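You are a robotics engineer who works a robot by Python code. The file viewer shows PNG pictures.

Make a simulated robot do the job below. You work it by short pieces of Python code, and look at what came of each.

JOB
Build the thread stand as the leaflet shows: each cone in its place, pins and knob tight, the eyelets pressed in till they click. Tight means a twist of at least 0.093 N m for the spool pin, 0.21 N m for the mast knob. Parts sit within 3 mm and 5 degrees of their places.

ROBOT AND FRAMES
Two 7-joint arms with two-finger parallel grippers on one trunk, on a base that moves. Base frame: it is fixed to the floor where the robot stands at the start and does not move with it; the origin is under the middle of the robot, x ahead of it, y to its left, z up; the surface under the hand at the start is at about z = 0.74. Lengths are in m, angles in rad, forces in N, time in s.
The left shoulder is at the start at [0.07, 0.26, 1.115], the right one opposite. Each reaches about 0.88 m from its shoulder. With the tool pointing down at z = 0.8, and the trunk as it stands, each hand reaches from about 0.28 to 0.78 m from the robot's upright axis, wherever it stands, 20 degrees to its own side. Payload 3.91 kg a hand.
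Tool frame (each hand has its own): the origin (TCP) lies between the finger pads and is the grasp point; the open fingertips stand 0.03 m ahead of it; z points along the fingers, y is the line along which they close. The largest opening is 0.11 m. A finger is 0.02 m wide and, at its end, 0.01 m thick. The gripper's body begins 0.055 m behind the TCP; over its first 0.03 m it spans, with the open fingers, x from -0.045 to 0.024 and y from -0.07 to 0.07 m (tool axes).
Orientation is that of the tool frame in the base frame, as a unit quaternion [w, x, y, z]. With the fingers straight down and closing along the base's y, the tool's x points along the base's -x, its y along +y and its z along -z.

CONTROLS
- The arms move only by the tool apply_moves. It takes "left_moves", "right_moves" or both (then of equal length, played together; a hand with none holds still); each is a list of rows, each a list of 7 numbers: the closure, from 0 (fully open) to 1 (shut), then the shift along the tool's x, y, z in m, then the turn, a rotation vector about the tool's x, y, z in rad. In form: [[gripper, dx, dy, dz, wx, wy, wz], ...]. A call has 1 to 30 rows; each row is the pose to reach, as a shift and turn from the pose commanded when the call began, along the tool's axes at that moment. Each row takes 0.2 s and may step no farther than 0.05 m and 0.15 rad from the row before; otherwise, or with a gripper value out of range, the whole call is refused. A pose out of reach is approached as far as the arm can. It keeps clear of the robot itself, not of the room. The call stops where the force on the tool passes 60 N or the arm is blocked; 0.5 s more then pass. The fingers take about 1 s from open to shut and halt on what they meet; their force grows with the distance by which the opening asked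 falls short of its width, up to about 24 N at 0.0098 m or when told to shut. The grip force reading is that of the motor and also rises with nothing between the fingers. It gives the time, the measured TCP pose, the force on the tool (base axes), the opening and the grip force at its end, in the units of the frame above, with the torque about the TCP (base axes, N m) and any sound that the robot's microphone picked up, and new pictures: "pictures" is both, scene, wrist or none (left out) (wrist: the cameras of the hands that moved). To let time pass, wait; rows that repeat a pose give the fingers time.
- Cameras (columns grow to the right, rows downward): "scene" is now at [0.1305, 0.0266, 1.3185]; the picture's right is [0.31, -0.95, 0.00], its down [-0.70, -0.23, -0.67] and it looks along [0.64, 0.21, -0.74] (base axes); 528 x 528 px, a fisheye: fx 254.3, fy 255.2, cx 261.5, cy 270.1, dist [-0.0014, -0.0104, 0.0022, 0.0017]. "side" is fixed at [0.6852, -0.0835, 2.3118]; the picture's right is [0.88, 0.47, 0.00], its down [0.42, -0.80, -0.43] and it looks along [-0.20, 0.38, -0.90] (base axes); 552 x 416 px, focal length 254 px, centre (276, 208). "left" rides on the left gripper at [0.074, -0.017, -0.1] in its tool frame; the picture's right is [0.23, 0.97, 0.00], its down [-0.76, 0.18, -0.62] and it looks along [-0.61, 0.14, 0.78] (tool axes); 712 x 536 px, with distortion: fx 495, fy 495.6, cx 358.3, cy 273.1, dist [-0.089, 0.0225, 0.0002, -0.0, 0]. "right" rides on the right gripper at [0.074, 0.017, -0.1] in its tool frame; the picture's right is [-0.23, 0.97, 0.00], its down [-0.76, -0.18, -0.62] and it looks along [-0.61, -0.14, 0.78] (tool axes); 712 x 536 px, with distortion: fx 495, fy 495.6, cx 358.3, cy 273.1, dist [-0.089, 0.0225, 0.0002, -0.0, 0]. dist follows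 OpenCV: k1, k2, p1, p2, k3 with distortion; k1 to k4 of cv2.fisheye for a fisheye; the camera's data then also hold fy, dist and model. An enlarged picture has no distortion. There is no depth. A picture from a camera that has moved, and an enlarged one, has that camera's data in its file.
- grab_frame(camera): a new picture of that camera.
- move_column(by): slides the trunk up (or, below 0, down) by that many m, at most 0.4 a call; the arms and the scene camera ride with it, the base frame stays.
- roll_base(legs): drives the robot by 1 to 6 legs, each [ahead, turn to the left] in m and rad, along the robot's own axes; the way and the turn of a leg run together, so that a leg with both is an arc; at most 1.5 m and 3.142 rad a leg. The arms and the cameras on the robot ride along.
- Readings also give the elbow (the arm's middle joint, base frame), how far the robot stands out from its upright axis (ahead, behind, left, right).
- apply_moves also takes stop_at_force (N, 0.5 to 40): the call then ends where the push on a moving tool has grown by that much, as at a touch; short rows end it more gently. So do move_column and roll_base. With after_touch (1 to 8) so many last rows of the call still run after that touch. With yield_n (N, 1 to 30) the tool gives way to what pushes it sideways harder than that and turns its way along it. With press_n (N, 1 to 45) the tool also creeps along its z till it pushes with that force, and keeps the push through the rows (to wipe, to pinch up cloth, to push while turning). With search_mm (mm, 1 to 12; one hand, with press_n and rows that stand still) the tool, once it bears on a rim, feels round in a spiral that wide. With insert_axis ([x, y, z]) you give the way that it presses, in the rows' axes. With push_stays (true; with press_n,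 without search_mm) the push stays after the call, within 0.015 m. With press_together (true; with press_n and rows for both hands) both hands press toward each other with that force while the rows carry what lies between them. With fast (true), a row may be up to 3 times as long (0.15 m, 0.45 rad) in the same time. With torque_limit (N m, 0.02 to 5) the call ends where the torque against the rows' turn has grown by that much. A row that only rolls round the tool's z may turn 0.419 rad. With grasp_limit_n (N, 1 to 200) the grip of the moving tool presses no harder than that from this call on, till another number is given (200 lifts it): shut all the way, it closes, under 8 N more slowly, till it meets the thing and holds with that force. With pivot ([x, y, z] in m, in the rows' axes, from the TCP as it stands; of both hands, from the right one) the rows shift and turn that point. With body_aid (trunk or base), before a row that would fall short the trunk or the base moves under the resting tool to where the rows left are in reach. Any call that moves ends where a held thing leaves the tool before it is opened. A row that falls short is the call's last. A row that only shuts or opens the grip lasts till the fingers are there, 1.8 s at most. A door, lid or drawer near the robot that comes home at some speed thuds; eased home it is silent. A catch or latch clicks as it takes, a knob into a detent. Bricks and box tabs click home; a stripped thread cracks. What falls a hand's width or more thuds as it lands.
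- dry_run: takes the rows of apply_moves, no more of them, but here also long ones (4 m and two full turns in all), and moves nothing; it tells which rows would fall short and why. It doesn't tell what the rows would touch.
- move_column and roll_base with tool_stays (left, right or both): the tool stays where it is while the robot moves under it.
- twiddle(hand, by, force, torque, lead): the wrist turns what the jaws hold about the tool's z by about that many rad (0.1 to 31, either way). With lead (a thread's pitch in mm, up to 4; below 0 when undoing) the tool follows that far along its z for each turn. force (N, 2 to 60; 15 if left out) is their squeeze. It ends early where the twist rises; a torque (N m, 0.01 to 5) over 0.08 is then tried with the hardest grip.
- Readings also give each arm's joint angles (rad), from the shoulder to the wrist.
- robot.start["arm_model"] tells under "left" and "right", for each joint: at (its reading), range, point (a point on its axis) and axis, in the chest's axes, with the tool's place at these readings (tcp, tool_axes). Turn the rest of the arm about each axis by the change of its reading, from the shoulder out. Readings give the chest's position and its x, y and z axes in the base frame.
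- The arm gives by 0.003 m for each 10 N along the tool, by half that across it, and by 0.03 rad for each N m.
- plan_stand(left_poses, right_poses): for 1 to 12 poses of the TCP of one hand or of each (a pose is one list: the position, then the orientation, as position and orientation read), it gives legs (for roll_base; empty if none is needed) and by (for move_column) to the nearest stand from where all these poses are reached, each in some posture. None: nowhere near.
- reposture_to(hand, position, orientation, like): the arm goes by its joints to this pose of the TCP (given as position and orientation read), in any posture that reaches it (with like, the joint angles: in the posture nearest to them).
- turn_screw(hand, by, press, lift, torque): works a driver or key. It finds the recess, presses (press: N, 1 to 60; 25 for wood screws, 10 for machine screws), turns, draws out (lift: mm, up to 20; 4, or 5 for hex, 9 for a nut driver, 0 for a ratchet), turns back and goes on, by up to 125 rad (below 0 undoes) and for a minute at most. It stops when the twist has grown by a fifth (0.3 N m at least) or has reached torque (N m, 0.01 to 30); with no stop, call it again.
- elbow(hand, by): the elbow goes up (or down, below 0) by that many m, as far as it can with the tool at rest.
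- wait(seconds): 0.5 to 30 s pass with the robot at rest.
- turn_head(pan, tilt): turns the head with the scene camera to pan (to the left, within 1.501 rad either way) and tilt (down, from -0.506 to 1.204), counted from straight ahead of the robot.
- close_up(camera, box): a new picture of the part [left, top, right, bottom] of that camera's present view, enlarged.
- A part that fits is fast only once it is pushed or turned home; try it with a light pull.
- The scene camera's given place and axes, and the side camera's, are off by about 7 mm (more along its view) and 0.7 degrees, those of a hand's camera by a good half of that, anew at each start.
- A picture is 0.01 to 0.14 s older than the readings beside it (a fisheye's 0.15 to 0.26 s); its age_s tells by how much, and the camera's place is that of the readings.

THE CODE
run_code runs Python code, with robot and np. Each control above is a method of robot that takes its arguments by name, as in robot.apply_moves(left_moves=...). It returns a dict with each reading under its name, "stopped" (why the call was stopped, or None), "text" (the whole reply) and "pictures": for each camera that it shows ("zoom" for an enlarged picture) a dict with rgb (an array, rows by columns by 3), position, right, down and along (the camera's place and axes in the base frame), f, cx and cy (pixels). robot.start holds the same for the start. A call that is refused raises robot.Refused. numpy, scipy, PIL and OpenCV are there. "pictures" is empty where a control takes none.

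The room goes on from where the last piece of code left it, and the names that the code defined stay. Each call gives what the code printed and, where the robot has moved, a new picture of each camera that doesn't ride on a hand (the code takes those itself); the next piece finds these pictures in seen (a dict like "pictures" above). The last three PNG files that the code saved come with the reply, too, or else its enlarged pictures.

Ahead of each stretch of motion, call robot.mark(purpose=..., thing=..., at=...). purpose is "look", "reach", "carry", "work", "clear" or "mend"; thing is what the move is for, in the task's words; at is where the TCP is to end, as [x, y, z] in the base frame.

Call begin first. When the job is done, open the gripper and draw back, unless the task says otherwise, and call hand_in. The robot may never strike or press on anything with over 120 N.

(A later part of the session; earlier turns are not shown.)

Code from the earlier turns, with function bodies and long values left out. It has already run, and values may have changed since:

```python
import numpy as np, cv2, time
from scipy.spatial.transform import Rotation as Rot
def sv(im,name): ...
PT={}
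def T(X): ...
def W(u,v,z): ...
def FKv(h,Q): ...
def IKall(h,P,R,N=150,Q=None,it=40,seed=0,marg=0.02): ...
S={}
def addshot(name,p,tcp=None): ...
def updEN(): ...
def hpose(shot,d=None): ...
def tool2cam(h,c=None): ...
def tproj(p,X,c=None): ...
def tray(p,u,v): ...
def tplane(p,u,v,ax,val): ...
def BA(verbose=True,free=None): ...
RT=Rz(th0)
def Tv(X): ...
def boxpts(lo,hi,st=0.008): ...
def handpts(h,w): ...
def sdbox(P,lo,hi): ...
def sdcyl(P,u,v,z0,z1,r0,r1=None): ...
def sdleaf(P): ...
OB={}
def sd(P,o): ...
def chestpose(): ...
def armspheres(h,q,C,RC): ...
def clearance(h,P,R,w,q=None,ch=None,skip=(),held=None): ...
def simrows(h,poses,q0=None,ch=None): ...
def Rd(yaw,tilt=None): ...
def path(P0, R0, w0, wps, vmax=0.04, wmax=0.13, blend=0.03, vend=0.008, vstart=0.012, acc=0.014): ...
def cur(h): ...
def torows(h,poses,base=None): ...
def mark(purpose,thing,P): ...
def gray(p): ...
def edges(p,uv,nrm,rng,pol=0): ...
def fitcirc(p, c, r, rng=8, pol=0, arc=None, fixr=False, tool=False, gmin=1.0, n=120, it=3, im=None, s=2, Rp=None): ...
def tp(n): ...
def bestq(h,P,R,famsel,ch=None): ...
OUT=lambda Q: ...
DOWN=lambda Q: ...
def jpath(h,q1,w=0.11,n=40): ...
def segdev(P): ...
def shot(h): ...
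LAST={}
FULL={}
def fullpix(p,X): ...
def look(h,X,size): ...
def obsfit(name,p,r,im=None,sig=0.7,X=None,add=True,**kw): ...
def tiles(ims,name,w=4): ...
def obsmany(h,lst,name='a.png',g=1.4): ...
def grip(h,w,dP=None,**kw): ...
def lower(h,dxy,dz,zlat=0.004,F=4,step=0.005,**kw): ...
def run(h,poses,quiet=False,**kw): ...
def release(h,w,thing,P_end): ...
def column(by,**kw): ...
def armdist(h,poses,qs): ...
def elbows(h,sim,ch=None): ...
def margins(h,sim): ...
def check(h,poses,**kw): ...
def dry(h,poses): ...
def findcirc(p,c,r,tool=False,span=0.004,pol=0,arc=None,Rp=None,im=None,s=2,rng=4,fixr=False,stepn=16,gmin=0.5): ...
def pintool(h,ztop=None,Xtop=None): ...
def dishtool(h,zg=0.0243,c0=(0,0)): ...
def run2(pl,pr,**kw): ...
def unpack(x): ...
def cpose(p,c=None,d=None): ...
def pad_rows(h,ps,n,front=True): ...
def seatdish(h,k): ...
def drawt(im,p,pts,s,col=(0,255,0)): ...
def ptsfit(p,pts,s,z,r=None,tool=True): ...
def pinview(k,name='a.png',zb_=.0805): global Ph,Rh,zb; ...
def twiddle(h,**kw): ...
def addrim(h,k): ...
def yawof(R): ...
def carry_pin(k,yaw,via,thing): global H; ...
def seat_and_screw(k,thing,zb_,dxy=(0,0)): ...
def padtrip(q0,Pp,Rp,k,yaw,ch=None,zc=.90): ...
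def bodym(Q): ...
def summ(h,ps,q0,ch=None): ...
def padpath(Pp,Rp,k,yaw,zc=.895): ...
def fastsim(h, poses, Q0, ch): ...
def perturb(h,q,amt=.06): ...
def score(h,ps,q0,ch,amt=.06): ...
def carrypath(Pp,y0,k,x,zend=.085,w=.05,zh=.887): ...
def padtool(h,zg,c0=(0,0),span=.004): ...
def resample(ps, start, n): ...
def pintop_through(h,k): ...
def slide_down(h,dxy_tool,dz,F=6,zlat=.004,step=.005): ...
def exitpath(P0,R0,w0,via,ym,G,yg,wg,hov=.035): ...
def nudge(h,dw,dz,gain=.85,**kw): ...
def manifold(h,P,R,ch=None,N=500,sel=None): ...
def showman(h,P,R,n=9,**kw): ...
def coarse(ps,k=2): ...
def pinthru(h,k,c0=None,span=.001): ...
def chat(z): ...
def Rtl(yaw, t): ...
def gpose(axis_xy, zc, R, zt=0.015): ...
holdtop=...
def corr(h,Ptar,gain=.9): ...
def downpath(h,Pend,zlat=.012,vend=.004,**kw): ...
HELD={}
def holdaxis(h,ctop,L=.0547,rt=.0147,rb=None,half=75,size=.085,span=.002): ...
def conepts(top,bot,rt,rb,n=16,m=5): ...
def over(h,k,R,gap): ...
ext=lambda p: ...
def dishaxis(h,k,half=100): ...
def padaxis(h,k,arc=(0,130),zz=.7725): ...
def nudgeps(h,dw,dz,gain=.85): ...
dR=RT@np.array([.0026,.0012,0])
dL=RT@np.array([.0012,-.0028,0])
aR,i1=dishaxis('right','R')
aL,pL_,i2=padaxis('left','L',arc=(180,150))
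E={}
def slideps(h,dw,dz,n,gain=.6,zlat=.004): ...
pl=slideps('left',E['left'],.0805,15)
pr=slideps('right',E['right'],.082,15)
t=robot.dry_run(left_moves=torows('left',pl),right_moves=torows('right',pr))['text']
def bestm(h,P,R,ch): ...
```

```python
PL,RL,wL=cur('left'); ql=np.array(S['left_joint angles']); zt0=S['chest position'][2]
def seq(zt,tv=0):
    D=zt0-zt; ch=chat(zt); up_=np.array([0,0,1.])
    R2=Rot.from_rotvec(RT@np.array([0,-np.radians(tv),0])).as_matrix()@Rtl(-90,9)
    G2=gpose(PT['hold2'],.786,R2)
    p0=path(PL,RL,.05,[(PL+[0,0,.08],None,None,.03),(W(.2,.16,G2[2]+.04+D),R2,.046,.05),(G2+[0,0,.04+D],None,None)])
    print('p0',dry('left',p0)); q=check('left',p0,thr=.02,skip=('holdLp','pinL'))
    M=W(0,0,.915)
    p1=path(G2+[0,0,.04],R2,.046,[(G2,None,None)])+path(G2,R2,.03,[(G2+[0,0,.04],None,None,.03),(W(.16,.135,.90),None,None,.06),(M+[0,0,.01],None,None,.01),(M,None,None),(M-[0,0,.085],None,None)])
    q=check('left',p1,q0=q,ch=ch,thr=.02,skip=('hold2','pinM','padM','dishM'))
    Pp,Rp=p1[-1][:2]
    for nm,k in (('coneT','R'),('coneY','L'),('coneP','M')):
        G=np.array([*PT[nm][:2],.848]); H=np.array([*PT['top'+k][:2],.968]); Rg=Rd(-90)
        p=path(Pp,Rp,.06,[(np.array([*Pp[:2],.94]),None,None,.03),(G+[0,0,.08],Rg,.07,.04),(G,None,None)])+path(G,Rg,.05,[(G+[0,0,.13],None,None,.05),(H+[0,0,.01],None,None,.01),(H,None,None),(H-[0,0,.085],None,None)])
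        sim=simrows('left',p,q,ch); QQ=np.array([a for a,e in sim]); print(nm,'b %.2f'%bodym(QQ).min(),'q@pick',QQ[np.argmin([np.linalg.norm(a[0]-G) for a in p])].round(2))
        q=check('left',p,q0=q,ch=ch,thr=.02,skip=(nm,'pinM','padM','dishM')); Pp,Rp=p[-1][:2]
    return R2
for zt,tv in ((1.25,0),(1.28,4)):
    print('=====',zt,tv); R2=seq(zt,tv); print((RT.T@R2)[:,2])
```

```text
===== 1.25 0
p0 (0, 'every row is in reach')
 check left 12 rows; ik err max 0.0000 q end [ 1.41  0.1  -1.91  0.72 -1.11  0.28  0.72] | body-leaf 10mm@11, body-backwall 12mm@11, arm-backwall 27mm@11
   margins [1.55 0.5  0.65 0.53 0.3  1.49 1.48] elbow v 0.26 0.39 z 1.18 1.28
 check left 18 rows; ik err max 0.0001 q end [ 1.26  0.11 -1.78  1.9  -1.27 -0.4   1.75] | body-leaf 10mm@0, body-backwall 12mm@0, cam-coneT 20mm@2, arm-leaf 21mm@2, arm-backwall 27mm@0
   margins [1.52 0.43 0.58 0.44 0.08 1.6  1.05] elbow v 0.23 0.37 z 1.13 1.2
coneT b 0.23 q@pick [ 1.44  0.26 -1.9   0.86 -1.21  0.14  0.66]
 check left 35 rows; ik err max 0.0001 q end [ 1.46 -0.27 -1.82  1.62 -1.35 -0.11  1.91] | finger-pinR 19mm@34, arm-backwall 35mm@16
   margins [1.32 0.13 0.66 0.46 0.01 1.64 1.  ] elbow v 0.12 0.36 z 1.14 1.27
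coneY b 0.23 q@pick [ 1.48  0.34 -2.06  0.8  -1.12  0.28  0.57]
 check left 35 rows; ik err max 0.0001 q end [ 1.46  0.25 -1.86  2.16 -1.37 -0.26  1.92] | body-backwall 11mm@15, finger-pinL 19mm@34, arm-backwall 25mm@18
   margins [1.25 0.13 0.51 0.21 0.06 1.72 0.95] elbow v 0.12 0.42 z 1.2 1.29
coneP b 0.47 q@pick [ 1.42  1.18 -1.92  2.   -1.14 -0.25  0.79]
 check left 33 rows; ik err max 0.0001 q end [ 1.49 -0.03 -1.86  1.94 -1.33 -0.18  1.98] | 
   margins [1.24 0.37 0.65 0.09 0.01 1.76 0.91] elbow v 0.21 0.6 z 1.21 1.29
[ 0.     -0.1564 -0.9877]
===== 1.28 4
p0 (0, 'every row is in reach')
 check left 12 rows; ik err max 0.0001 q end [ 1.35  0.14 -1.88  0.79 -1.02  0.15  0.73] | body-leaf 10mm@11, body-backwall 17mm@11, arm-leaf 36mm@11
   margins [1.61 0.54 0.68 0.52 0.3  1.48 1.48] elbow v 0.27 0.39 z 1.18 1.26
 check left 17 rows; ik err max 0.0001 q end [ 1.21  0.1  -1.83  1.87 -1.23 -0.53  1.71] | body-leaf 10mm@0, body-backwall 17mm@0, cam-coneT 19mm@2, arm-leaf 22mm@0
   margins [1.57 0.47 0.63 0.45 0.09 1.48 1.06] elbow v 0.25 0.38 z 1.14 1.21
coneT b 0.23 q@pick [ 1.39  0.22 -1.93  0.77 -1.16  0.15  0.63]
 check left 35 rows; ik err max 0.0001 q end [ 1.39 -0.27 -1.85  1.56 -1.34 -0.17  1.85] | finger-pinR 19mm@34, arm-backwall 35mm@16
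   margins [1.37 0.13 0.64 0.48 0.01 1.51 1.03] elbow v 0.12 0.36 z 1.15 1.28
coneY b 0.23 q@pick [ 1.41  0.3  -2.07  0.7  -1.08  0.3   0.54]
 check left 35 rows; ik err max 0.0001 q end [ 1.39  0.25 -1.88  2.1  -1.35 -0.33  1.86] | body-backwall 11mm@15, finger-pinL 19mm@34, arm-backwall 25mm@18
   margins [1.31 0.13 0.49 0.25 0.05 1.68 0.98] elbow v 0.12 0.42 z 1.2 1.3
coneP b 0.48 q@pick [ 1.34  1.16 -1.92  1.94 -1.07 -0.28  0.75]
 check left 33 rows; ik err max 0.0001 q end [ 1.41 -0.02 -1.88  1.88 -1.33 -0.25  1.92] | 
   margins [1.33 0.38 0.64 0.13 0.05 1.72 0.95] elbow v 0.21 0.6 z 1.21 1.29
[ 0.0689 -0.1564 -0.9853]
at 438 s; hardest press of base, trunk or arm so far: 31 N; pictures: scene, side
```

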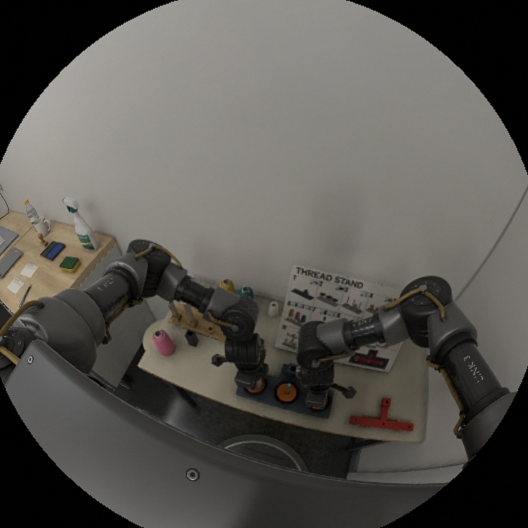

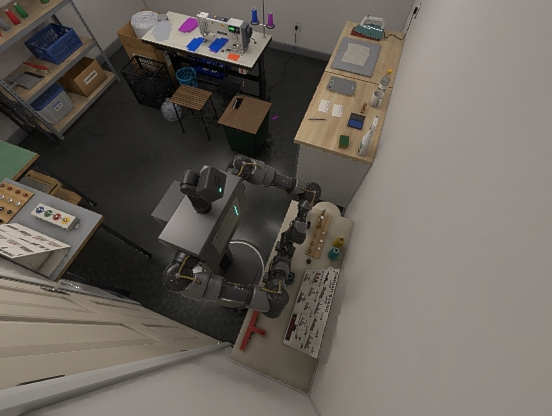

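```python
def manifold(h,P,R,ch=None,N=500,sel=None):
    C,RC=ch or chestpose(); Q,E,m=IKall(h,RC.T@(P-C),RC.T@R,N=N)
    Et=Tv(C+E@RC.T); k=(Q[:,1]<1.6)&(Q[:,5]<.8)
    if sel is not None: k&=sel(Q)
    Q,Et,m=Q[k],Et[k],m[k]; o=np.argsort(Q[:,2]); return Q[o],Et[o],m[o]
for zt in (1.425,1.35):
  ch=chat(zt)
  for nm,P,R in (('pick',W(.025,-.332,.78),Rd(180)),('lift',W(.06,-.25,.93),Rd(180)),('place',W(.065,0,1.06),Rd(180))):
    print(zt,nm); showman('right',P,R,n=8,ch=ch,sel=lambda Q:Q[:,2]<.6)
ch=chat(1.262)
for nm,P,R in (('park a',W(.12,-.33,.93),Rtl(90,-15)),('park b',W(.15,-.30,1.0),Rtl(150,0)),('park c',W(-.02,-.25,.93),Rd(90))):
    print(nm); showman('right',P,R,n=5,ch=ch,sel=lambda Q:Q[:,2]<-1)
```

```text
1.425 pick
   [ 1.16  0.46 -2.55  1.4  -0.38 -0.21 -0.58] el [ 0.   -0.42  1.26] m 0.02 b 0.95
   [ 0.98  0.61 -2.1   1.38 -0.63 -0.32 -0.84] el [-0.04 -0.46  1.23] m 0.47 b 1.05
   [ 0.76  0.68 -1.63  1.34 -0.82 -0.46 -1.08] el [-0.09 -0.48  1.19] m 0.64 b 1.03
   [ 0.54  0.66 -1.2   1.31 -0.96 -0.61 -1.29] el [-0.13 -0.48  1.16] m 0.50 b 0.92
   [ 0.33  0.58 -0.74  1.28 -1.07 -0.82 -1.54] el [-0.18 -0.45  1.12] m 0.39 b 0.75
   [ 0.17  0.42 -0.31  1.28 -1.1  -1.06 -1.85] el [-0.21 -0.41  1.09] m 0.36 b 0.55
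   [ 0.03  0.15  0.15  1.36 -0.75 -1.36 -2.57] el [-0.26 -0.33  1.05] m 0.43 b 0.28
   [ 0.27 -0.29  0.58  1.28  1.08 -1.13  1.56] el [-0.18 -0.17  1.08] m 0.11 b -0.14
1.425 lift
   [ 1.54  0.36 -2.55  1.81 -0.6  -0.22 -0.24] el [ 0.06 -0.38  1.39] m 0.02 b 0.86
   [ 1.32  0.54 -2.08  1.77 -0.97 -0.33 -0.4 ] el [ 0.02 -0.44  1.33] m 0.48 b 1.04
   [ 1.08  0.61 -1.66  1.74 -1.25 -0.45 -0.52] el [-0.02 -0.46  1.27] m 0.21 b 1.08
   [ 0.23  0.29 -0.64  1.76  1.07 -1.99  2.7 ] el [-0.2  -0.35  1.07] m 0.02 b 0.42
   [ 0.12  0.15 -0.35  1.81  0.56 -1.92  2.92] el [-0.23 -0.31  1.06] m 0.08 b 0.28
   [ 0.08 -0.09  0.09  1.82 -0.29 -1.9  -2.97] el [-0.24 -0.23  1.05] m 0.03 b 0.04
   [ 0.19 -0.31  0.53  1.76 -1.07 -1.99 -2.63] el [-0.2  -0.17  1.07] m 0.02 b -0.18
1.425 place
   [ 1.94 -0.35 -2.55  1.77 -0.44  0.17  0.45] el [ 0.04 -0.12  1.53] m 0.02 b 0.15
   [ 1.88 -0.27 -2.43  1.76 -0.61  0.14  0.38] el [ 0.05 -0.15  1.51] m 0.13 b 0.23
   [ 1.79 -0.19 -2.28  1.74 -0.8   0.1   0.3 ] el [ 0.06 -0.17  1.49] m 0.21 b 0.31
   [ 1.73 -0.15 -2.19  1.73 -0.92  0.06  0.26] el [ 0.07 -0.19  1.47] m 0.26 b 0.35
   [ 1.63 -0.09 -2.04  1.71 -1.1  -0.    0.19] el [ 0.07 -0.21  1.43] m 0.31 b 0.41
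   [ 1.57 -0.06 -1.94  1.69 -1.2  -0.05  0.16] el [ 0.08 -0.22  1.41] m 0.26 b 0.44
   [ 1.49 -0.04 -1.83  1.67 -1.32 -0.1   0.12] el [ 0.08 -0.23  1.39] m 0.14 b 0.46
   [ 1.41 -0.02 -1.71  1.65 -1.45 -0.17  0.08] el [ 0.07 -0.23  1.36] m 0.02 b 0.48
1.35 pick
   [ 1.34  0.55 -2.55  1.68 -0.49 -0.29 -0.53] el [ 0.01 -0.45  1.25] m 0.02 b 1.05
   [ 1.14  0.71 -2.1   1.65 -0.77 -0.38 -0.72] el [-0.03 -0.49  1.21] m 0.47 b 1.19
   [ 0.88  0.78 -1.63  1.62 -1.   -0.5  -0.88] el [-0.08 -0.51  1.16] m 0.46 b 1.19
   [ 0.65  0.76 -1.23  1.59 -1.19 -0.62 -1.01] el [-0.12 -0.51  1.12] m 0.28 b 1.07
   [ 0.42  0.67 -0.78  1.54 -1.39 -0.79 -1.15] el [-0.16 -0.48  1.08] m 0.07 b 0.88
   [ 0.11  0.16 -0.29  1.53  1.45 -1.76  1.96] el [-0.23 -0.32  0.98] m 0.02 b 0.29
   [-0.02  0.03  0.09  1.69  0.29 -1.67  2.75] el [-0.28 -0.28  0.97] m 0.26 b 0.16
   [ 0.08 -0.08  0.53  1.61 -1.02 -1.7  -2.67] el [-0.24 -0.25  0.97] m 0.31 b 0.05
1.35 lift
   [ 1.73  0.38 -2.55  1.98 -0.66 -0.18 -0.15] el [ 0.05 -0.39  1.38] m 0.02 b 0.88
   [ 1.67  0.46 -2.4   1.98 -0.8  -0.2  -0.19] el [ 0.05 -0.42  1.36] m 0.16 b 0.96
   [ 1.6   0.52 -2.26  1.97 -0.92 -0.23 -0.22] el [ 0.04 -0.43  1.34] m 0.30 b 1.02
   [ 1.52  0.56 -2.13  1.96 -1.04 -0.25 -0.25] el [ 0.03 -0.45  1.32] m 0.43 b 1.06
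   [ 1.42  0.61 -1.96  1.95 -1.17 -0.28 -0.28] el [ 0.02 -0.46  1.29] m 0.30 b 1.11
   [ 1.36  0.62 -1.86  1.94 -1.25 -0.31 -0.29] el [ 0.01 -0.47  1.27] m 0.22 b 1.12
   [ 1.28  0.64 -1.72  1.93 -1.35 -0.34 -0.31] el [ 0.   -0.47  1.25] m 0.12 b 1.14
   [ 1.19  0.64 -1.58  1.92 -1.45 -0.37 -0.33] el [-0.01 -0.47  1.23] m 0.02 b 1.14
1.35 place
   [ 2.18 -0.36 -2.55  1.87 -0.31  0.28  0.52] el [ 0.   -0.12  1.53] m 0.02 b 0.14
   [ 2.11 -0.28 -2.42  1.86 -0.5   0.26  0.46] el [ 0.02 -0.15  1.51] m 0.13 b 0.22
   [ 2.02 -0.19 -2.28  1.85 -0.71  0.23  0.39] el [ 0.04 -0.17  1.49] m 0.21 b 0.31
   [ 1.94 -0.14 -2.17  1.83 -0.86  0.2   0.35] el [ 0.05 -0.19  1.47] m 0.26 b 0.36
   [ 1.8  -0.07 -1.97  1.81 -1.11  0.13  0.27] el [ 0.07 -0.22  1.42] m 0.33 b 0.43
   [ 1.77 -0.06 -1.93  1.8  -1.17  0.11  0.26] el [ 0.07 -0.22  1.41] m 0.30 b 0.44
   [ 1.69 -0.03 -1.81  1.78 -1.31  0.06  0.22] el [ 0.08 -0.23  1.39] m 0.16 b 0.47
   [ 1.6  -0.02 -1.69  1.76 -1.45  0.    0.19] el [ 0.08 -0.23  1.36] m 0.02 b 0.48
park a
   [ 1.93  0.38 -2.55  1.89 -0.95  0.03  1.34] el [ 0.04 -0.39  1.36] m 0.02 b 0.88
   [ 1.85  0.47 -2.37  1.87 -1.12 -0.01  1.3 ] el [ 0.04 -0.42  1.34] m 0.19 b 0.97
   [ 1.78  0.52 -2.23  1.86 -1.24 -0.05  1.27] el [ 0.03 -0.44  1.31] m 0.22 b 1.02
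   [ 1.72  0.56 -2.12  1.85 -1.34 -0.08  1.25] el [ 0.03 -0.45  1.3 ] m 0.13 b 1.06
   [ 1.64  0.59 -1.98  1.84 -1.45 -0.13  1.23] el [ 0.03 -0.46  1.27] m 0.02 b 1.09
park b
   [ 2.1   0.47 -2.55  1.86 -0.77  0.28  0.2 ] el [ 0.01 -0.42  1.42] m 0.02 b 0.97
   [ 1.98  0.58 -2.27  1.83 -1.04  0.21  0.12] el [ 0.01 -0.46  1.37] m 0.29 b 1.08
   [ 1.91  0.62 -2.15  1.82 -1.15  0.18  0.1 ] el [ 0.01 -0.47  1.36] m 0.32 b 1.12
   [ 1.78  0.67 -1.91  1.8  -1.33  0.12  0.05] el [ 0.01 -0.48  1.32] m 0.14 b 1.17
   [ 1.69  0.68 -1.76  1.78 -1.45  0.07  0.03] el [ 0.01 -0.48  1.29] m 0.02 b 1.18
park c
   [ 1.95  0.4  -2.55  2.4  -0.73 -0.28  1.68] el [ 0.04 -0.4   1.37] m 0.02 b 0.90
   [ 1.84  0.51 -2.33  2.41 -0.95 -0.27  1.7 ] el [ 0.03 -0.43  1.33] m 0.11 b 1.01
   [ 1.73  0.59 -2.14  2.41 -1.14 -0.26  1.71] el [ 0.02 -0.46  1.3 ] m 0.10 b 1.09
   [ 1.61  0.64 -1.96  2.41 -1.3  -0.25  1.72] el [ 0.02 -0.47  1.26] m 0.10 b 1.14
   [ 1.49  0.66 -1.78  2.42 -1.44 -0.23  1.73] el [ 0.01 -0.48  1.23] m 0.02 b 1.16
at 438 s; hardest press of base, trunk or arm so far: 31 N; pictures: none, as the robot has not moved
```

```python
def swing(h,P,R,q,sign,ch=None,step=.04,n=90,stop=None):
    # follow the self-motion from q; sign=+1 raises j3
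    C,RC=ch or chestpose(); Pc,Rc=RC.T@(P-C),RC.T@R; out=[np.array(q,float)]; prev=None
    for i in range(n):
        q=out[-1]; p,r,pts,axs=FKv(h,q[None]); J=np.concatenate([np.cross(axs[0],p[0]-pts[0]),axs[0]],1).T
        nv=np.linalg.svd(J)[2][-1]; nv*=np.sign(nv[2]*sign) if prev is None else np.sign(nv@prev); prev=nv
        Q,_,_=IKall(h,Pc,Rc,Q=[q+nv*step*2],it=6)
        if not len(Q) or np.linalg.norm(Q[0]-q)<step*.3: break
        out.append(Q[0])
        if stop and stop(Q[0],nv): break
    Q=np.array(out); return Q,Tv(C+FKv(h,Q)[2][:,3]@RC.T)
def Rfw(yaw,t,az=0):
    # fingers lean by t deg toward table azimuth az (0 = back, 90 = left)
    a=np.radians(az); ax=RT@np.array([np.sin(a),-np.cos(a),0]); return Rot.from_rotvec(ax*np.radians(t)).as_matrix()@Rd(yaw)
print((RT.T@Rfw(90,20))[:,2],(RT.T@Rfw(90,20,90))[:,2])
PR,RR,wR=cur('right'); qr=np.array(S['right_joint angles'])
for u,v,z,t,az in ((.11,-.17,.80,10,0),(.11,-.15,.85,20,30),(.10,-.15,.90,25,30),(.12,-.18,.90,25,20),(.13,-.2,.86,20,0),(.13,-.15,.93,30,20)):
    Ps=W(u,v,z); Rs=Rfw(90,t,az)
    p=path(PR,RR,.052,[(PR+[0,0,.08],None,None,.03),(Ps+[0,0,max(.0,.89-z)],Rs,None,.03),(Ps-[0,0,.001],None,None)])
    print(u,v,z,t,az,len(p),dry('right',p)[0]); q=check('right',p,thr=.03,skip=('holdRp','padR','dishR'))
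    Q,E_=swing('right',Ps,Rs,q,+1,stop=lambda q,nv:q[4]>-.6 and q[2]>-1)
    print('    swing end',Q[-1].round(2),'el',E_[0].round(2),E_[-1].round(2),'vmin %.2f j5min %.2f b %.2f'%(E_[:,1].min(),Q[:,4].min(),bodym(Q).min()))
```

```text
[ 0.342  -0.     -0.9397] [ 0.      0.342  -0.9397]
0.11 -0.17 0.8 10 0 10 0
 check right 10 rows; ik err max 0.0001 q end [ 1.28  0.26 -2.25  1.52 -0.74 -0.41  1.23] | finger-pinR 13mm@2, finger-leaf 20mm@9, finger-table 23mm@9
   margins [1.5  0.31 0.31 0.64 0.26 1.59 1.14] elbow v -0.35 -0.21 z 1.23 1.29
    swing end [ 0.17  0.03 -0.21  1.55 -0.58 -1.52 -0.8 ] el [ 0.05 -0.34  1.23] [-0.21 -0.27  0.98] vmin -0.39 j5min -1.37 b 0.16
0.11 -0.15 0.85 20 30 8 0
 check right 8 rows; ik err max 0.0001 q end [ 1.33  0.39 -2.21  1.75 -0.59 -0.57  1.17] | finger-pinR 13mm@2
   margins [1.53 0.32 0.32 0.57 0.29 1.43 1.14] elbow v -0.39 -0.21 z 1.23 1.28
    swing end [ 0.35  0.22 -0.4   1.64 -1.45 -1.18  0.3 ] el [ 0.04 -0.39  1.25] [-0.15 -0.34  1.01] vmin -0.43 j5min -1.45 b 0.41
0.1 -0.15 0.9 25 30 8 0
 check right 8 rows; ik err max 0.0001 q end [ 1.41  0.45 -2.2   1.94 -0.6  -0.69  1.22] | finger-pinR 10mm@2, arm-rwall 27mm@7
   margins [1.53 0.32 0.32 0.52 0.29 1.32 1.1 ] elbow v -0.41 -0.21 z 1.23 1.28
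    swing end [ 0.55  0.44 -0.79  1.88 -1.45 -0.99  0.76] el [ 0.04 -0.41  1.27] [-0.1  -0.41  1.06] vmin -0.45 j5min -1.45 b 0.71
0.12 -0.18 0.9 25 20 8 0
 check right 8 rows; ik err max 0.0000 q end [ 1.44  0.47 -2.23  1.91 -0.62 -0.69  1.2 ] | finger-pinR 13mm@2, arm-rwall 20mm@7
   margins [1.51 0.31 0.32 0.54 0.27 1.32 1.09] elbow v -0.42 -0.21 z 1.23 1.29
    swing end [ 0.55  0.46 -0.74  1.84 -1.45 -1.03  0.68] el [ 0.04 -0.42  1.28] [-0.1  -0.42  1.06] vmin -0.46 j5min -1.45 b 0.73
0.13 -0.2 0.86 20 0 9 0
 check right 9 rows; ik err max 0.0001 q end [ 1.4   0.37 -2.27  1.74 -0.73 -0.61  1.27] | finger-pinR 13mm@2
   margins [1.5  0.3  0.29 0.61 0.24 1.4  1.08] elbow v -0.38 -0.21 z 1.23 1.29
    swing end [ 0.54  0.4  -0.74  1.64 -1.45 -1.14  0.58] el [ 0.05 -0.38  1.27] [-0.1  -0.4   1.06] vmin -0.43 j5min -1.45 b 0.67
0.13 -0.15 0.93 30 20 8 0
 check right 8 rows; ik err max 0.0001 q end [ 1.48  0.42 -2.2   1.96 -0.65 -0.77  1.28] | finger-pinR 14mm@1, arm-rwall 37mm@7
   margins [1.48 0.31 0.32 0.52 0.27 1.24 1.05] elbow v -0.4 -0.21 z 1.23 1.3
    swing end [ 0.62  0.44 -0.82  1.9  -1.45 -1.06  0.8 ] el [ 0.05 -0.4   1.3 ] [-0.08 -0.41  1.08] vmin -0.44 j5min -1.45 b 0.74
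at 438 s; hardest press of base, trunk or arm so far: 31 N; pictures: scene, side
```

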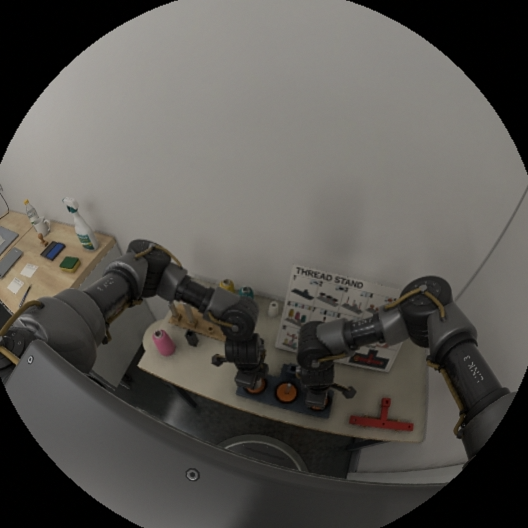

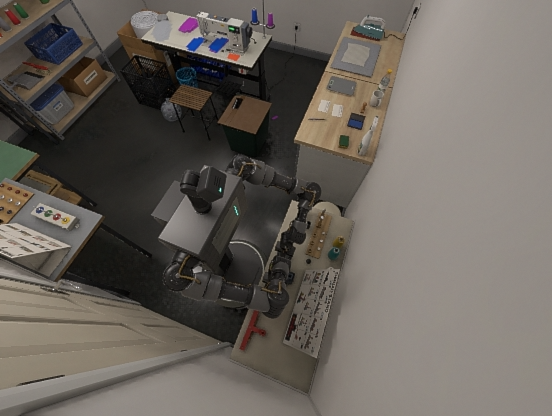

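```python
for k,v in S.items():
    if not k.startswith(('left_','right_')): print(k,v)
print(T(S['left_elbow']),T(S['right_elbow']),T(S['chest position']))
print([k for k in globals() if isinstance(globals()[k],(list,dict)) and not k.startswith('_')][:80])
z=robot.close_up(camera='side',box=[150,240,330,376]); sv(z['pictures']['zoom']['rgb'],'a.png')
```

```text
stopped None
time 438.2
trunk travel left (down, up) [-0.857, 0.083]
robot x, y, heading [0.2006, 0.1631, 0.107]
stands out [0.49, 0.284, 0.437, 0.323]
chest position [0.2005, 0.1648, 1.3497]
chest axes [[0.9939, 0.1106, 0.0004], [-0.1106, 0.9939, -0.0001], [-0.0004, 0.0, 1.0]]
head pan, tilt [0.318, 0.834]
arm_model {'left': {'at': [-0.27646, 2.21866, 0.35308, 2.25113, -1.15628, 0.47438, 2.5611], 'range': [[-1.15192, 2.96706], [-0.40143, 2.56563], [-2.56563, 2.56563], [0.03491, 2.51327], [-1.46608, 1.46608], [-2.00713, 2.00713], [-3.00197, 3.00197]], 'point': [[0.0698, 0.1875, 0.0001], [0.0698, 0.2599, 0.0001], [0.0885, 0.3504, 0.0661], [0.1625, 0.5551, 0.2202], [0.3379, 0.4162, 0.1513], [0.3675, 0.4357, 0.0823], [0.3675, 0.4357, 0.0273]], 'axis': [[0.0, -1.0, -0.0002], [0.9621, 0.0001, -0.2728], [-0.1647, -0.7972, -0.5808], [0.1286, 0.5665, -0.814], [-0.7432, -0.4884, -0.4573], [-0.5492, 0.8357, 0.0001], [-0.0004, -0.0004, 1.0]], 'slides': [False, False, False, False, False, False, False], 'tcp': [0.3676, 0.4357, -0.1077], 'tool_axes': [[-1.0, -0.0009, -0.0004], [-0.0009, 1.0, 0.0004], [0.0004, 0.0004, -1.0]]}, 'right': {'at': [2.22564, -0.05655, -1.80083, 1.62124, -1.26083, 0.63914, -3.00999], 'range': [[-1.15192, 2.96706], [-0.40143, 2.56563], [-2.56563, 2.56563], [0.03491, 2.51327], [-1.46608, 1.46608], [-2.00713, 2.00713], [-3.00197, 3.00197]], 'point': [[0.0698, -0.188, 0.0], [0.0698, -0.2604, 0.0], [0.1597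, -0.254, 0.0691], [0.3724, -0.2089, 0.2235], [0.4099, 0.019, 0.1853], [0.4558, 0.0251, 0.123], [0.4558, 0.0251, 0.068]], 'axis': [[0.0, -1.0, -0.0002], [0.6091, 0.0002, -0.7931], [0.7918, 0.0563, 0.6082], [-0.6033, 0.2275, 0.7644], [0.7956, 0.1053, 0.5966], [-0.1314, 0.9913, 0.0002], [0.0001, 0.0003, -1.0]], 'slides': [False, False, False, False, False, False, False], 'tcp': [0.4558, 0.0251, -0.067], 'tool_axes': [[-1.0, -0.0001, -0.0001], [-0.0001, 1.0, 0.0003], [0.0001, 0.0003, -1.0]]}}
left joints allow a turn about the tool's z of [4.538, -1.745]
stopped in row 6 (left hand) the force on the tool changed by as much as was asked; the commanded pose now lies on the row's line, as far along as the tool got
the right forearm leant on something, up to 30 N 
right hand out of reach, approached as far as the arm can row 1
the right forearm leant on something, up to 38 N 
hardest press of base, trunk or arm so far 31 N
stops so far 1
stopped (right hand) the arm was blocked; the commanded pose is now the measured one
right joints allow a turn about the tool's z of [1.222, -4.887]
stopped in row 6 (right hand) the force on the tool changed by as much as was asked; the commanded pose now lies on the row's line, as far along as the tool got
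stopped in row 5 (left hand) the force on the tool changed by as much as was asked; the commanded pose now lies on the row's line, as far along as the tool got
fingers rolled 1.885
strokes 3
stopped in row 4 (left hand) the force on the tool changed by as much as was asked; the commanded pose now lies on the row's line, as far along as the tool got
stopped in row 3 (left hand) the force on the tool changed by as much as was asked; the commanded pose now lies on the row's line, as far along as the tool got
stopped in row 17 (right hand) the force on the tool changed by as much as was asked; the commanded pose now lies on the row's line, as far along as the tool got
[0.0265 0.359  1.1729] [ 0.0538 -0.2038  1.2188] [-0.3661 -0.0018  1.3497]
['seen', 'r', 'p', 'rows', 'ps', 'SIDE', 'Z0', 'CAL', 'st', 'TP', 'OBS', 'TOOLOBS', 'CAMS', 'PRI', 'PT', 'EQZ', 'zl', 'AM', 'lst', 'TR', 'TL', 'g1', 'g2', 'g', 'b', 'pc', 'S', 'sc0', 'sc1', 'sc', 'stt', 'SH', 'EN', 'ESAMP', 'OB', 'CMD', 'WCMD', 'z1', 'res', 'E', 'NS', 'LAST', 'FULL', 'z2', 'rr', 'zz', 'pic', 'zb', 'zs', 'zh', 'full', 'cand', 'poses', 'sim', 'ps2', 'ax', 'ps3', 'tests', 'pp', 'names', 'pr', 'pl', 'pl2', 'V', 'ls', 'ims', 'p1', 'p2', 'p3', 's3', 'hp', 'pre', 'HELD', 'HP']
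at 438 s; hardest press of base, trunk or arm so far: 31 N; pictures: a.png
```

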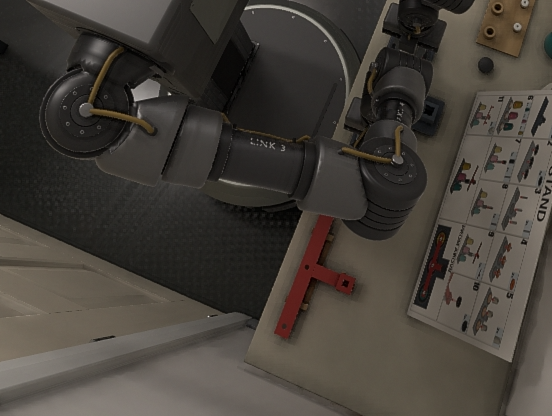

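```python
zt=1.262; D=zt0-zt
# left arm at the right pin, for clearance
chl=chat(zt); LQ=[]
for P in (W(0,-.1,.968),W(0,-.1,.88),W(.08,0,.975)):
    Q,Et,m=manifold('left',P,Rd(-90),ch=chl,N=200,sel=lambda Q:(Q[:,4]<0)&(Q[:,2]<-1)); q=Q[m.argmax()]
    A,ra=armspheres('left',q,*chl); Ho=Tv(P+np.vstack(list(handpts('left',.07).values()))[::5]@Rd(-90).T); LQ.append((np.r_[A,Ho],np.r_[ra,np.zeros(len(Ho))]))
def dleft(P,R,q):
    B,rb=armspheres('right',q,*chl); Hh=Tv(P+np.vstack(list(handpts('right',.05).values()))[::5]@R.T); B=np.r_[B,Hh]; rb=np.r_[rb,np.zeros(len(Hh))]
    return min((np.linalg.norm(A[:,None]-B,axis=2)-ra[:,None]-rb).min() for A,ra in LQ)
for u,v,z,y,t,az in ((.15,-.28,.93,130,15,200),(.14,-.27,.92,150,20,190),(.12,-.29,.90,130,22,215),(.15,-.25,.93,180,15,180),(.11,-.30,.88,120,25,220)):
    Pk=W(u,v,z+D); Rk=Rfw(y,t,az)
    p=path(PR,RR,.052,[(PR+[0,0,.085],None,None,.025),(Pk,Rk,None)])
    print('--',u,v,z,y,t,az,len(p),dry('right',p)[0]); q=check('right',p,thr=.035,skip=('holdRp','padR','dishR'))
    check('right',[(Pk-[0,0,D],Rk,.05)],q0=q,ch=chl,thr=.06); print('   to left arm %.3f'%dleft(Pk-[0,0,D],Rk,q))
    D2=1.42-zt; ch2=chat(1.42); P2=Pk+[0,0,D2-D]
    for tl in (20,28):
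        Rg=Rtl(180,tl); G=W(.036,-.332,.76)-Rg@[0,0,.02]
        p2=path(P2,Rk,.05,[(G+[0,0,.06],Rg,None,.03),(G,None,None)])+path(G,Rg,.03,[(G+[0,0,.04],None,None,.03),(W(.13,-.22,.90),None,None,.08),(W(.11,-.1,1.06),None,None,.05),(W(.08,0,1.07),None,None)])
        check('right',p2,q0=q,ch=ch2,thr=.03,skip=('redarm',))
```

```text
-- 0.15 -0.28 0.93 130 15 200 11 0
 check right 11 rows; ik err max 0.0000 q end [ 1.78  0.38 -2.29  1.53 -1.13  0.4   0.38] | finger-pinR 17mm@0
   margins [1.19 0.3  0.27 0.67 0.26 1.61 1.27] elbow v -0.39 -0.21 z 1.24 1.4
 check right 1 rows; ik err max 0.0000 q end [ 1.78  0.38 -2.29  1.53 -1.13  0.4   0.38] | body-leaf 45mm@0, finger-leaf 56mm@0
   margins [1.19 0.78 0.27 0.99 0.33 1.61 2.63] elbow v -0.39 -0.39 z 1.32 1.32
   to left arm 0.109
 check right 26 rows; ik err max 0.0001 q end [ 1.67 -0.13 -2.14  1.4  -1.02  0.54 -0.03] | finger-table 7mm@10, cam-leaf 25mm@15, arm-rwall 31mm@4
   margins [1.22 0.27 0.01 0.97 0.36 1.47 2.38] elbow v -0.41 -0.19 z 1.24 1.46
 check right 26 rows; ik err max 0.0001 q end [ 1.6  -0.16 -2.09  1.22 -1.18  0.68 -0.21] | finger-table 6mm@10, cam-leaf 7mm@15, arm-rwall 39mm@2
   margins [1.22 0.24 0.01 0.7  0.28 1.33 2.24] elbow v -0.4 -0.18 z 1.21 1.46
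-- 0.14 -0.27 0.92 150 20 190 12 0
 check right 12 rows; ik err max 0.0000 q end [ 1.77  0.32 -2.36  1.47 -1.08  0.53  0.02] | finger-pinR 17mm@0
   margins [1.2  0.31 0.2  0.67 0.29 1.48 1.29] elbow v -0.37 -0.21 z 1.23 1.4
 check right 1 rows; ik err max 0.0000 q end [ 1.77  0.32 -2.36  1.47 -1.08  0.53  0.02] | cam-leaf 34mm@0, body-leaf 55mm@0
   margins [1.2  0.72 0.2  1.04 0.38 1.48 2.98] elbow v -0.37 -0.37 z 1.31 1.31
   to left arm 0.102
 check right 26 rows; ik err max 0.0000 q end [ 1.67 -0.13 -2.14  1.4  -1.02  0.54 -0.03] | finger-table 7mm@10, cam-leaf 25mm@15
   margins [1.23 0.27 0.01 0.99 0.41 1.47 2.38] elbow v -0.4 -0.19 z 1.24 1.46
 check right 26 rows; ik err max 0.0001 q end [ 1.6  -0.16 -2.09  1.22 -1.18  0.68 -0.21] | finger-table 6mm@10, cam-leaf 7mm@15
   margins [1.23 0.24 0.01 0.7  0.28 1.33 2.24] elbow v -0.38 -0.18 z 1.21 1.46
-- 0.12 -0.29 0.9 130 22 215 11 0
 check right 11 rows; ik err max 0.0000 q end [ 1.72  0.31 -2.34  1.54 -1.19  0.37  0.43] | finger-pinR 17mm@0
   margins [1.25 0.3  0.22 0.71 0.25 1.64 1.28] elbow v -0.37 -0.21 z 1.23 1.38
 check right 1 rows; ik err max 0.0000 q end [ 1.72  0.31 -2.34  1.54 -1.19  0.37  0.43] | body-leaf 50mm@0
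   margins [1.25 0.72 0.22 0.97 0.28 1.64 2.57] elbow v -0.37 -0.37 z 1.29 1.29
   to left arm 0.084
 check right 26 rows; ik err max 0.0001 q end [ 1.67 -0.13 -2.14  1.4  -1.02  0.54 -0.03] | finger-table 7mm@10, cam-leaf 25mm@15, arm-rwall 40mm@5
   margins [1.27 0.27 0.01 0.96 0.31 1.47 2.38] elbow v -0.4 -0.19 z 1.24 1.44
 check right 27 rows; ik err max 0.0001 q end [ 1.6  -0.16 -2.09  1.22 -1.18  0.68 -0.21] | finger-table 6mm@11, cam-leaf 7mm@16
   margins [1.27 0.24 0.01 0.7  0.28 1.33 2.24] elbow v -0.39 -0.18 z 1.21 1.44
-- 0.15 -0.25 0.93 180 15 180 15 0
 check right 15 rows; ik err max 0.0000 q end [ 1.82  0.33 -2.38  1.54 -0.95  0.49 -0.42] | finger-pinR 17mm@1
   margins [1.15 0.3  0.18 0.62 0.29 1.51 1.3 ] elbow v -0.37 -0.21 z 1.23 1.42
 check right 1 rows; ik err max 0.0000 q end [ 1.82  0.33 -2.38  1.54 -0.95  0.49 -0.42] | cam-leaf 22mm@0
   margins [1.15 0.73 0.18 0.97 0.51 1.51 2.59] elbow v -0.37 -0.37 z 1.33 1.33
   to left arm 0.071
 check right 26 rows; ik err max 0.0000 q end [ 1.66 -0.13 -2.13  1.4  -1.03  0.53 -0.04] | finger-table 7mm@10, cam-leaf 25mm@15, arm-rwall 39mm@5
   margins [1.18 0.27 0.02 0.96 0.43 1.48 2.37] elbow v -0.4 -0.19 z 1.24 1.48
 check right 26 rows; ik err max 0.0001 q end [ 1.6  -0.16 -2.09  1.22 -1.18  0.68 -0.21] | finger-table 6mm@10, cam-leaf 7mm@15
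   margins [1.18 0.24 0.01 0.7  0.28 1.33 2.24] elbow v -0.38 -0.18 z 1.21 1.48
-- 0.11 -0.3 0.88 120 25 220 11 0
 check right 11 rows; ik err max 0.0001 q end [ 1.67  0.3  -2.35  1.52 -1.22  0.33  0.6 ] | finger-pinR 17mm@0
   margins [1.3  0.3  0.21 0.73 0.23 1.68 1.27] elbow v -0.36 -0.21 z 1.23 1.36
 check right 1 rows; ik err max 0.0000 q end [ 1.67  0.3  -2.35  1.52 -1.22  0.33  0.6 ] | body-leaf 44mm@0
   margins [1.3  0.7  0.21 1.   0.24 1.68 2.4 ] elbow v -0.36 -0.36 z 1.28 1.28
   to left arm 0.080
 check right 28 rows; ik err max 0.0001 q end [ 1.67 -0.13 -2.14  1.4  -1.02  0.54 -0.03] | finger-table 7mm@12, cam-leaf 25mm@17
   margins [1.29 0.27 0.01 0.98 0.27 1.47 2.38] elbow v -0.4 -0.19 z 1.24 1.44
 check right 28 rows; ik err max 0.0001 q end [ 1.6  -0.16 -2.09  1.22 -1.18  0.68 -0.21] | finger-table 6mm@12, cam-leaf 7mm@17
   margins [1.32 0.24 0.01 0.7  0.27 1.33 2.24] elbow v -0.38 -0.18 z 1.21 1.43
at 438 s; hardest press of base, trunk or arm so far: 31 N; pictures: scene, side
```

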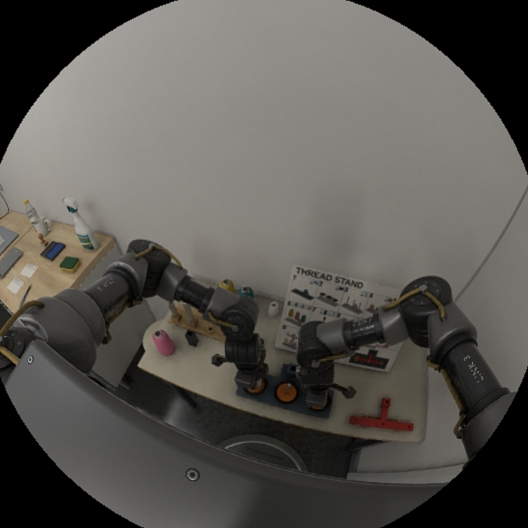

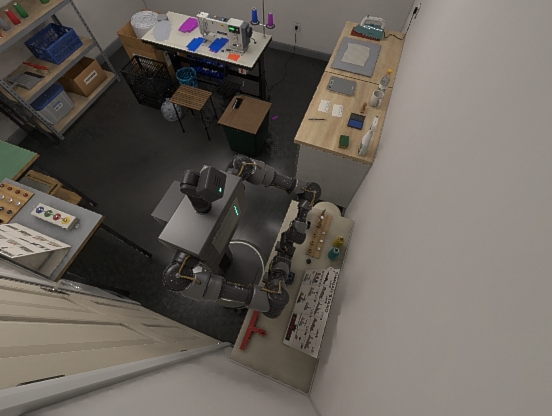

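```python
mark('clear','cone holders',W(.12,-.29,.90+D))
PL,RL,_=cur('left'); PR,RR,_=cur('right')
r=run2([(PL,RL,.052)],[(PR,RR,.052)])
shot('right'); shot('left')
for h in ('right','left'):
    Ph,Rh=hpose(LAST[h]); holdaxis(h,Ph+Rh@HELD[h][0])
PL,RL,wL=cur('left'); PR,RR,wR=cur('right')
R2=Rot.from_rotvec(RT@np.array([0,-np.radians(2),0])).as_matrix()@Rtl(-90,9)
G2=gpose(PT['hold2'],.786,R2); Hov=G2+[0,0,.04+D]+RT@[-.002,.007,0]
pl=path(PL,RL,wL,[(PL+[0,0,.085],None,None,.025),(W(.2,.165,Hov[2]),R2,.048,.05),(Hov,None,None)],vend=.005)
pr=path(PR,RR,wR,[(PR+[0,0,.085],None,None,.025),(W(.12,-.29,.90+D),Rfw(130,22,215),None)])
n=max(len(pr),len(pl)); pr=resample(pr,cur('right'),n); pl=resample(pl,cur('left'),n)
t=robot.dry_run(left_moves=torows('left',pl),right_moves=torows('right',pr))['text']; print(n,t)
check('right',pr,thr=.03); ql2=check('left',pl,thr=.03)
check('left',[(Hov-[0,0,D],R2,.048)],q0=ql2,ch=chat(zt),thr=.03)
```

```text
t 439.4 stopped: None
  left T [-0.0018  0.103   0.8237] yaw -90.3 zdir [ 0.0036 -0.1374 -0.9905] w 0.0524 gf 0.1 F [-0.3, 0.4, -0.4] M [-0.01, 0.01, 0.01]
    q [1.086, 0.367, -1.904, 1.81, -1.009, -0.534, 1.333] el [0.026 0.359 1.17 ]
  right T [-0.0024 -0.0953  0.8235] yaw 90.2 zdir [-0.0004 -0.2569 -0.9664] w 0.0518 gf 0.2 F [0.1, -0.8, -0.3] M [0.02, 0.0, 0.01]
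    q [1.278, -0.106, -2.264, 1.597, -1.183, -0.269, 1.759] el [ 0.054 -0.204  1.219]
  * left joints allow a turn about the tool's z of : [4.538, -1.745]
  * right joints allow a turn about the tool's z of : [1.222, -4.887]
  * hardest press of base, trunk or arm so far : 31 N
  * stops so far : 1
right top [-0.0022 -0.0999  0.8294] r 14.74 bottom [-0.0023 -0.1002  0.7747] 60 axis [0.003 0.006 1.   ]
left top [-0.0013  0.1007  0.8295] r 14.90 bottom [-0.0014  0.1011  0.7748] 60 axis [ 0.002 -0.008  1.   ]
12 every row is in reach
 check right 12 rows; ik err max 0.0001 q end [ 1.72  0.31 -2.34  1.54 -1.18  0.37  0.43] | finger-holdRp 7mm@0, finger-pinR 17mm@0
   margins [1.25 0.3  0.22 0.71 0.25 1.64 1.27] elbow v -0.36 -0.21 z 1.23 1.38
 check left 12 rows; ik err max 0.0001 q end [ 1.39  0.15 -1.88  0.8  -1.07  0.19  0.73] | finger-holdLp 9mm@0, body-backwall 17mm@11, body-leaf 17mm@11, finger-pinL 18mm@1, arm-backwall 36mm@11
   margins [1.58 0.55 0.68 0.51 0.29 1.48 1.46] elbow v 0.28 0.39 z 1.18 1.27
 check left 1 rows; ik err max 0.0000 q end [ 1.39  0.15 -1.88  0.8  -1.07  0.19  0.73] | body-backwall 17mm@0, body-leaf 17mm@0, finger-hold2 19mm@0, arm-leaf 29mm@0, arm-backwall 36mm@0
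   margins [1.58 0.55 0.68 0.77 0.39 1.81 2.27] elbow v 0.28 0.28 z 1.18 1.18
at 439 s; hardest press of base, trunk or arm so far: 31 N; pictures: scene, side, 559_zoom.png, 560_zoom.png
```

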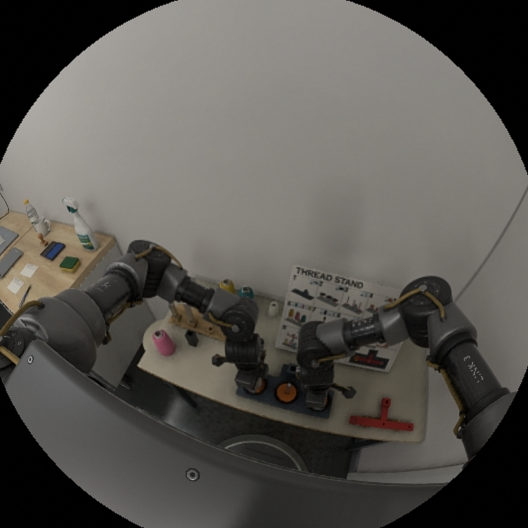

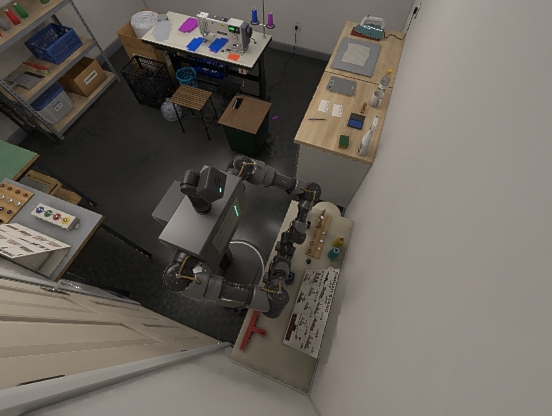

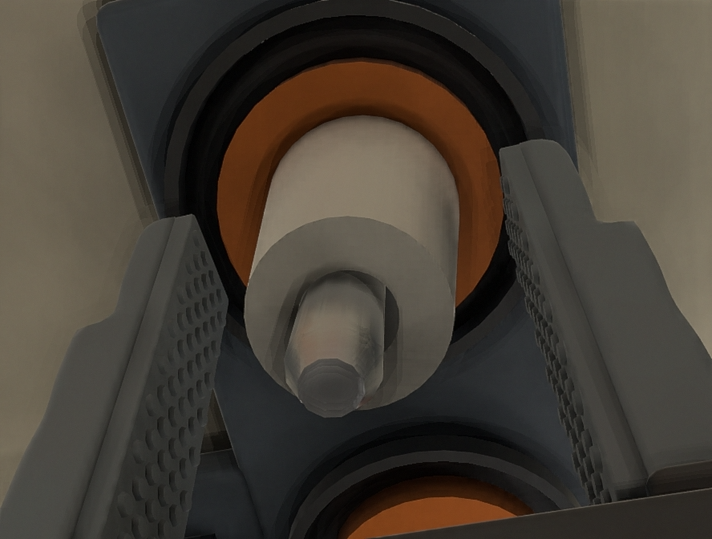

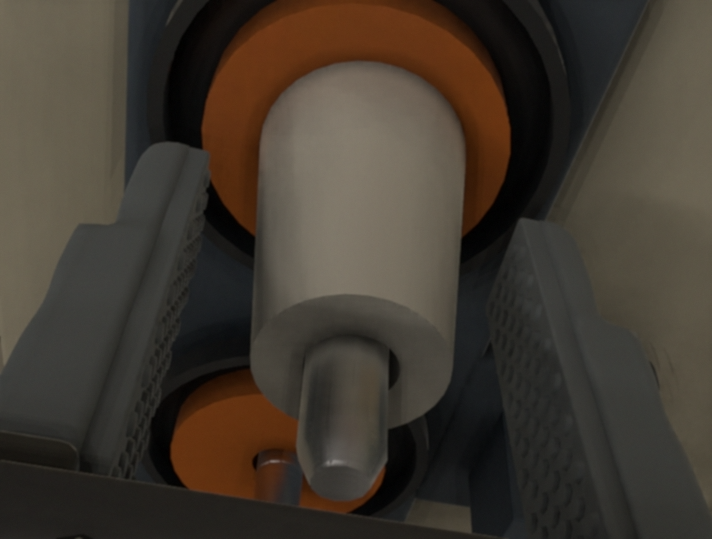

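```python
mark('reach','cone holder',G2)
r=run2(pl,pr)
shot('left'); c2_,r2_,_,i1=holdtop('left',PT['hold2']); shot('side')
zs=robot.close_up(camera='side',box=[290,195,370,265])['pictures']['zoom']['rgb']
tiles([FULL['left']['rgb'],zs],'a.png',2)
```

```text
t 442.4 stopped: None
  left T [0.284  0.1348 0.9281] yaw -90.4 zdir [ 0.0348 -0.1577 -0.9869] w 0.0474 gf 0.0 F [-0.3, 0.3, -0.3] M [0.0, 0.02, 0.0]
    q [1.381, 0.164, -1.848, 0.829, -1.084, 0.159, 0.73] el [0.078 0.282 1.271]
  right T [ 0.1161 -0.291   0.9903] yaw 129.7 zdir [-0.3021 -0.2133 -0.9291] w 0.0518 gf 0.2 F [-0.8, -0.1, -1.2] M [-0.03, -0.01, 0.02]
    q [1.714, 0.339, -2.313, 1.567, -1.206, 0.339, 0.429] el [ 0.063 -0.373  1.381]
  * left joints allow a turn about the tool's z of : [4.189, -2.793]
  * right joints allow a turn about the tool's z of : [2.618, -3.491]
  * hardest press of base, trunk or arm so far : 31 N
  * stops so far : 1
left top [0.2889 0.1228 0.7947] r 14.76 116 hole [0.2889 0.1228 0.7947] r 7.15 120
at 442 s; hardest press of base, trunk or arm so far: 31 N; pictures: scene, side, a.png
```

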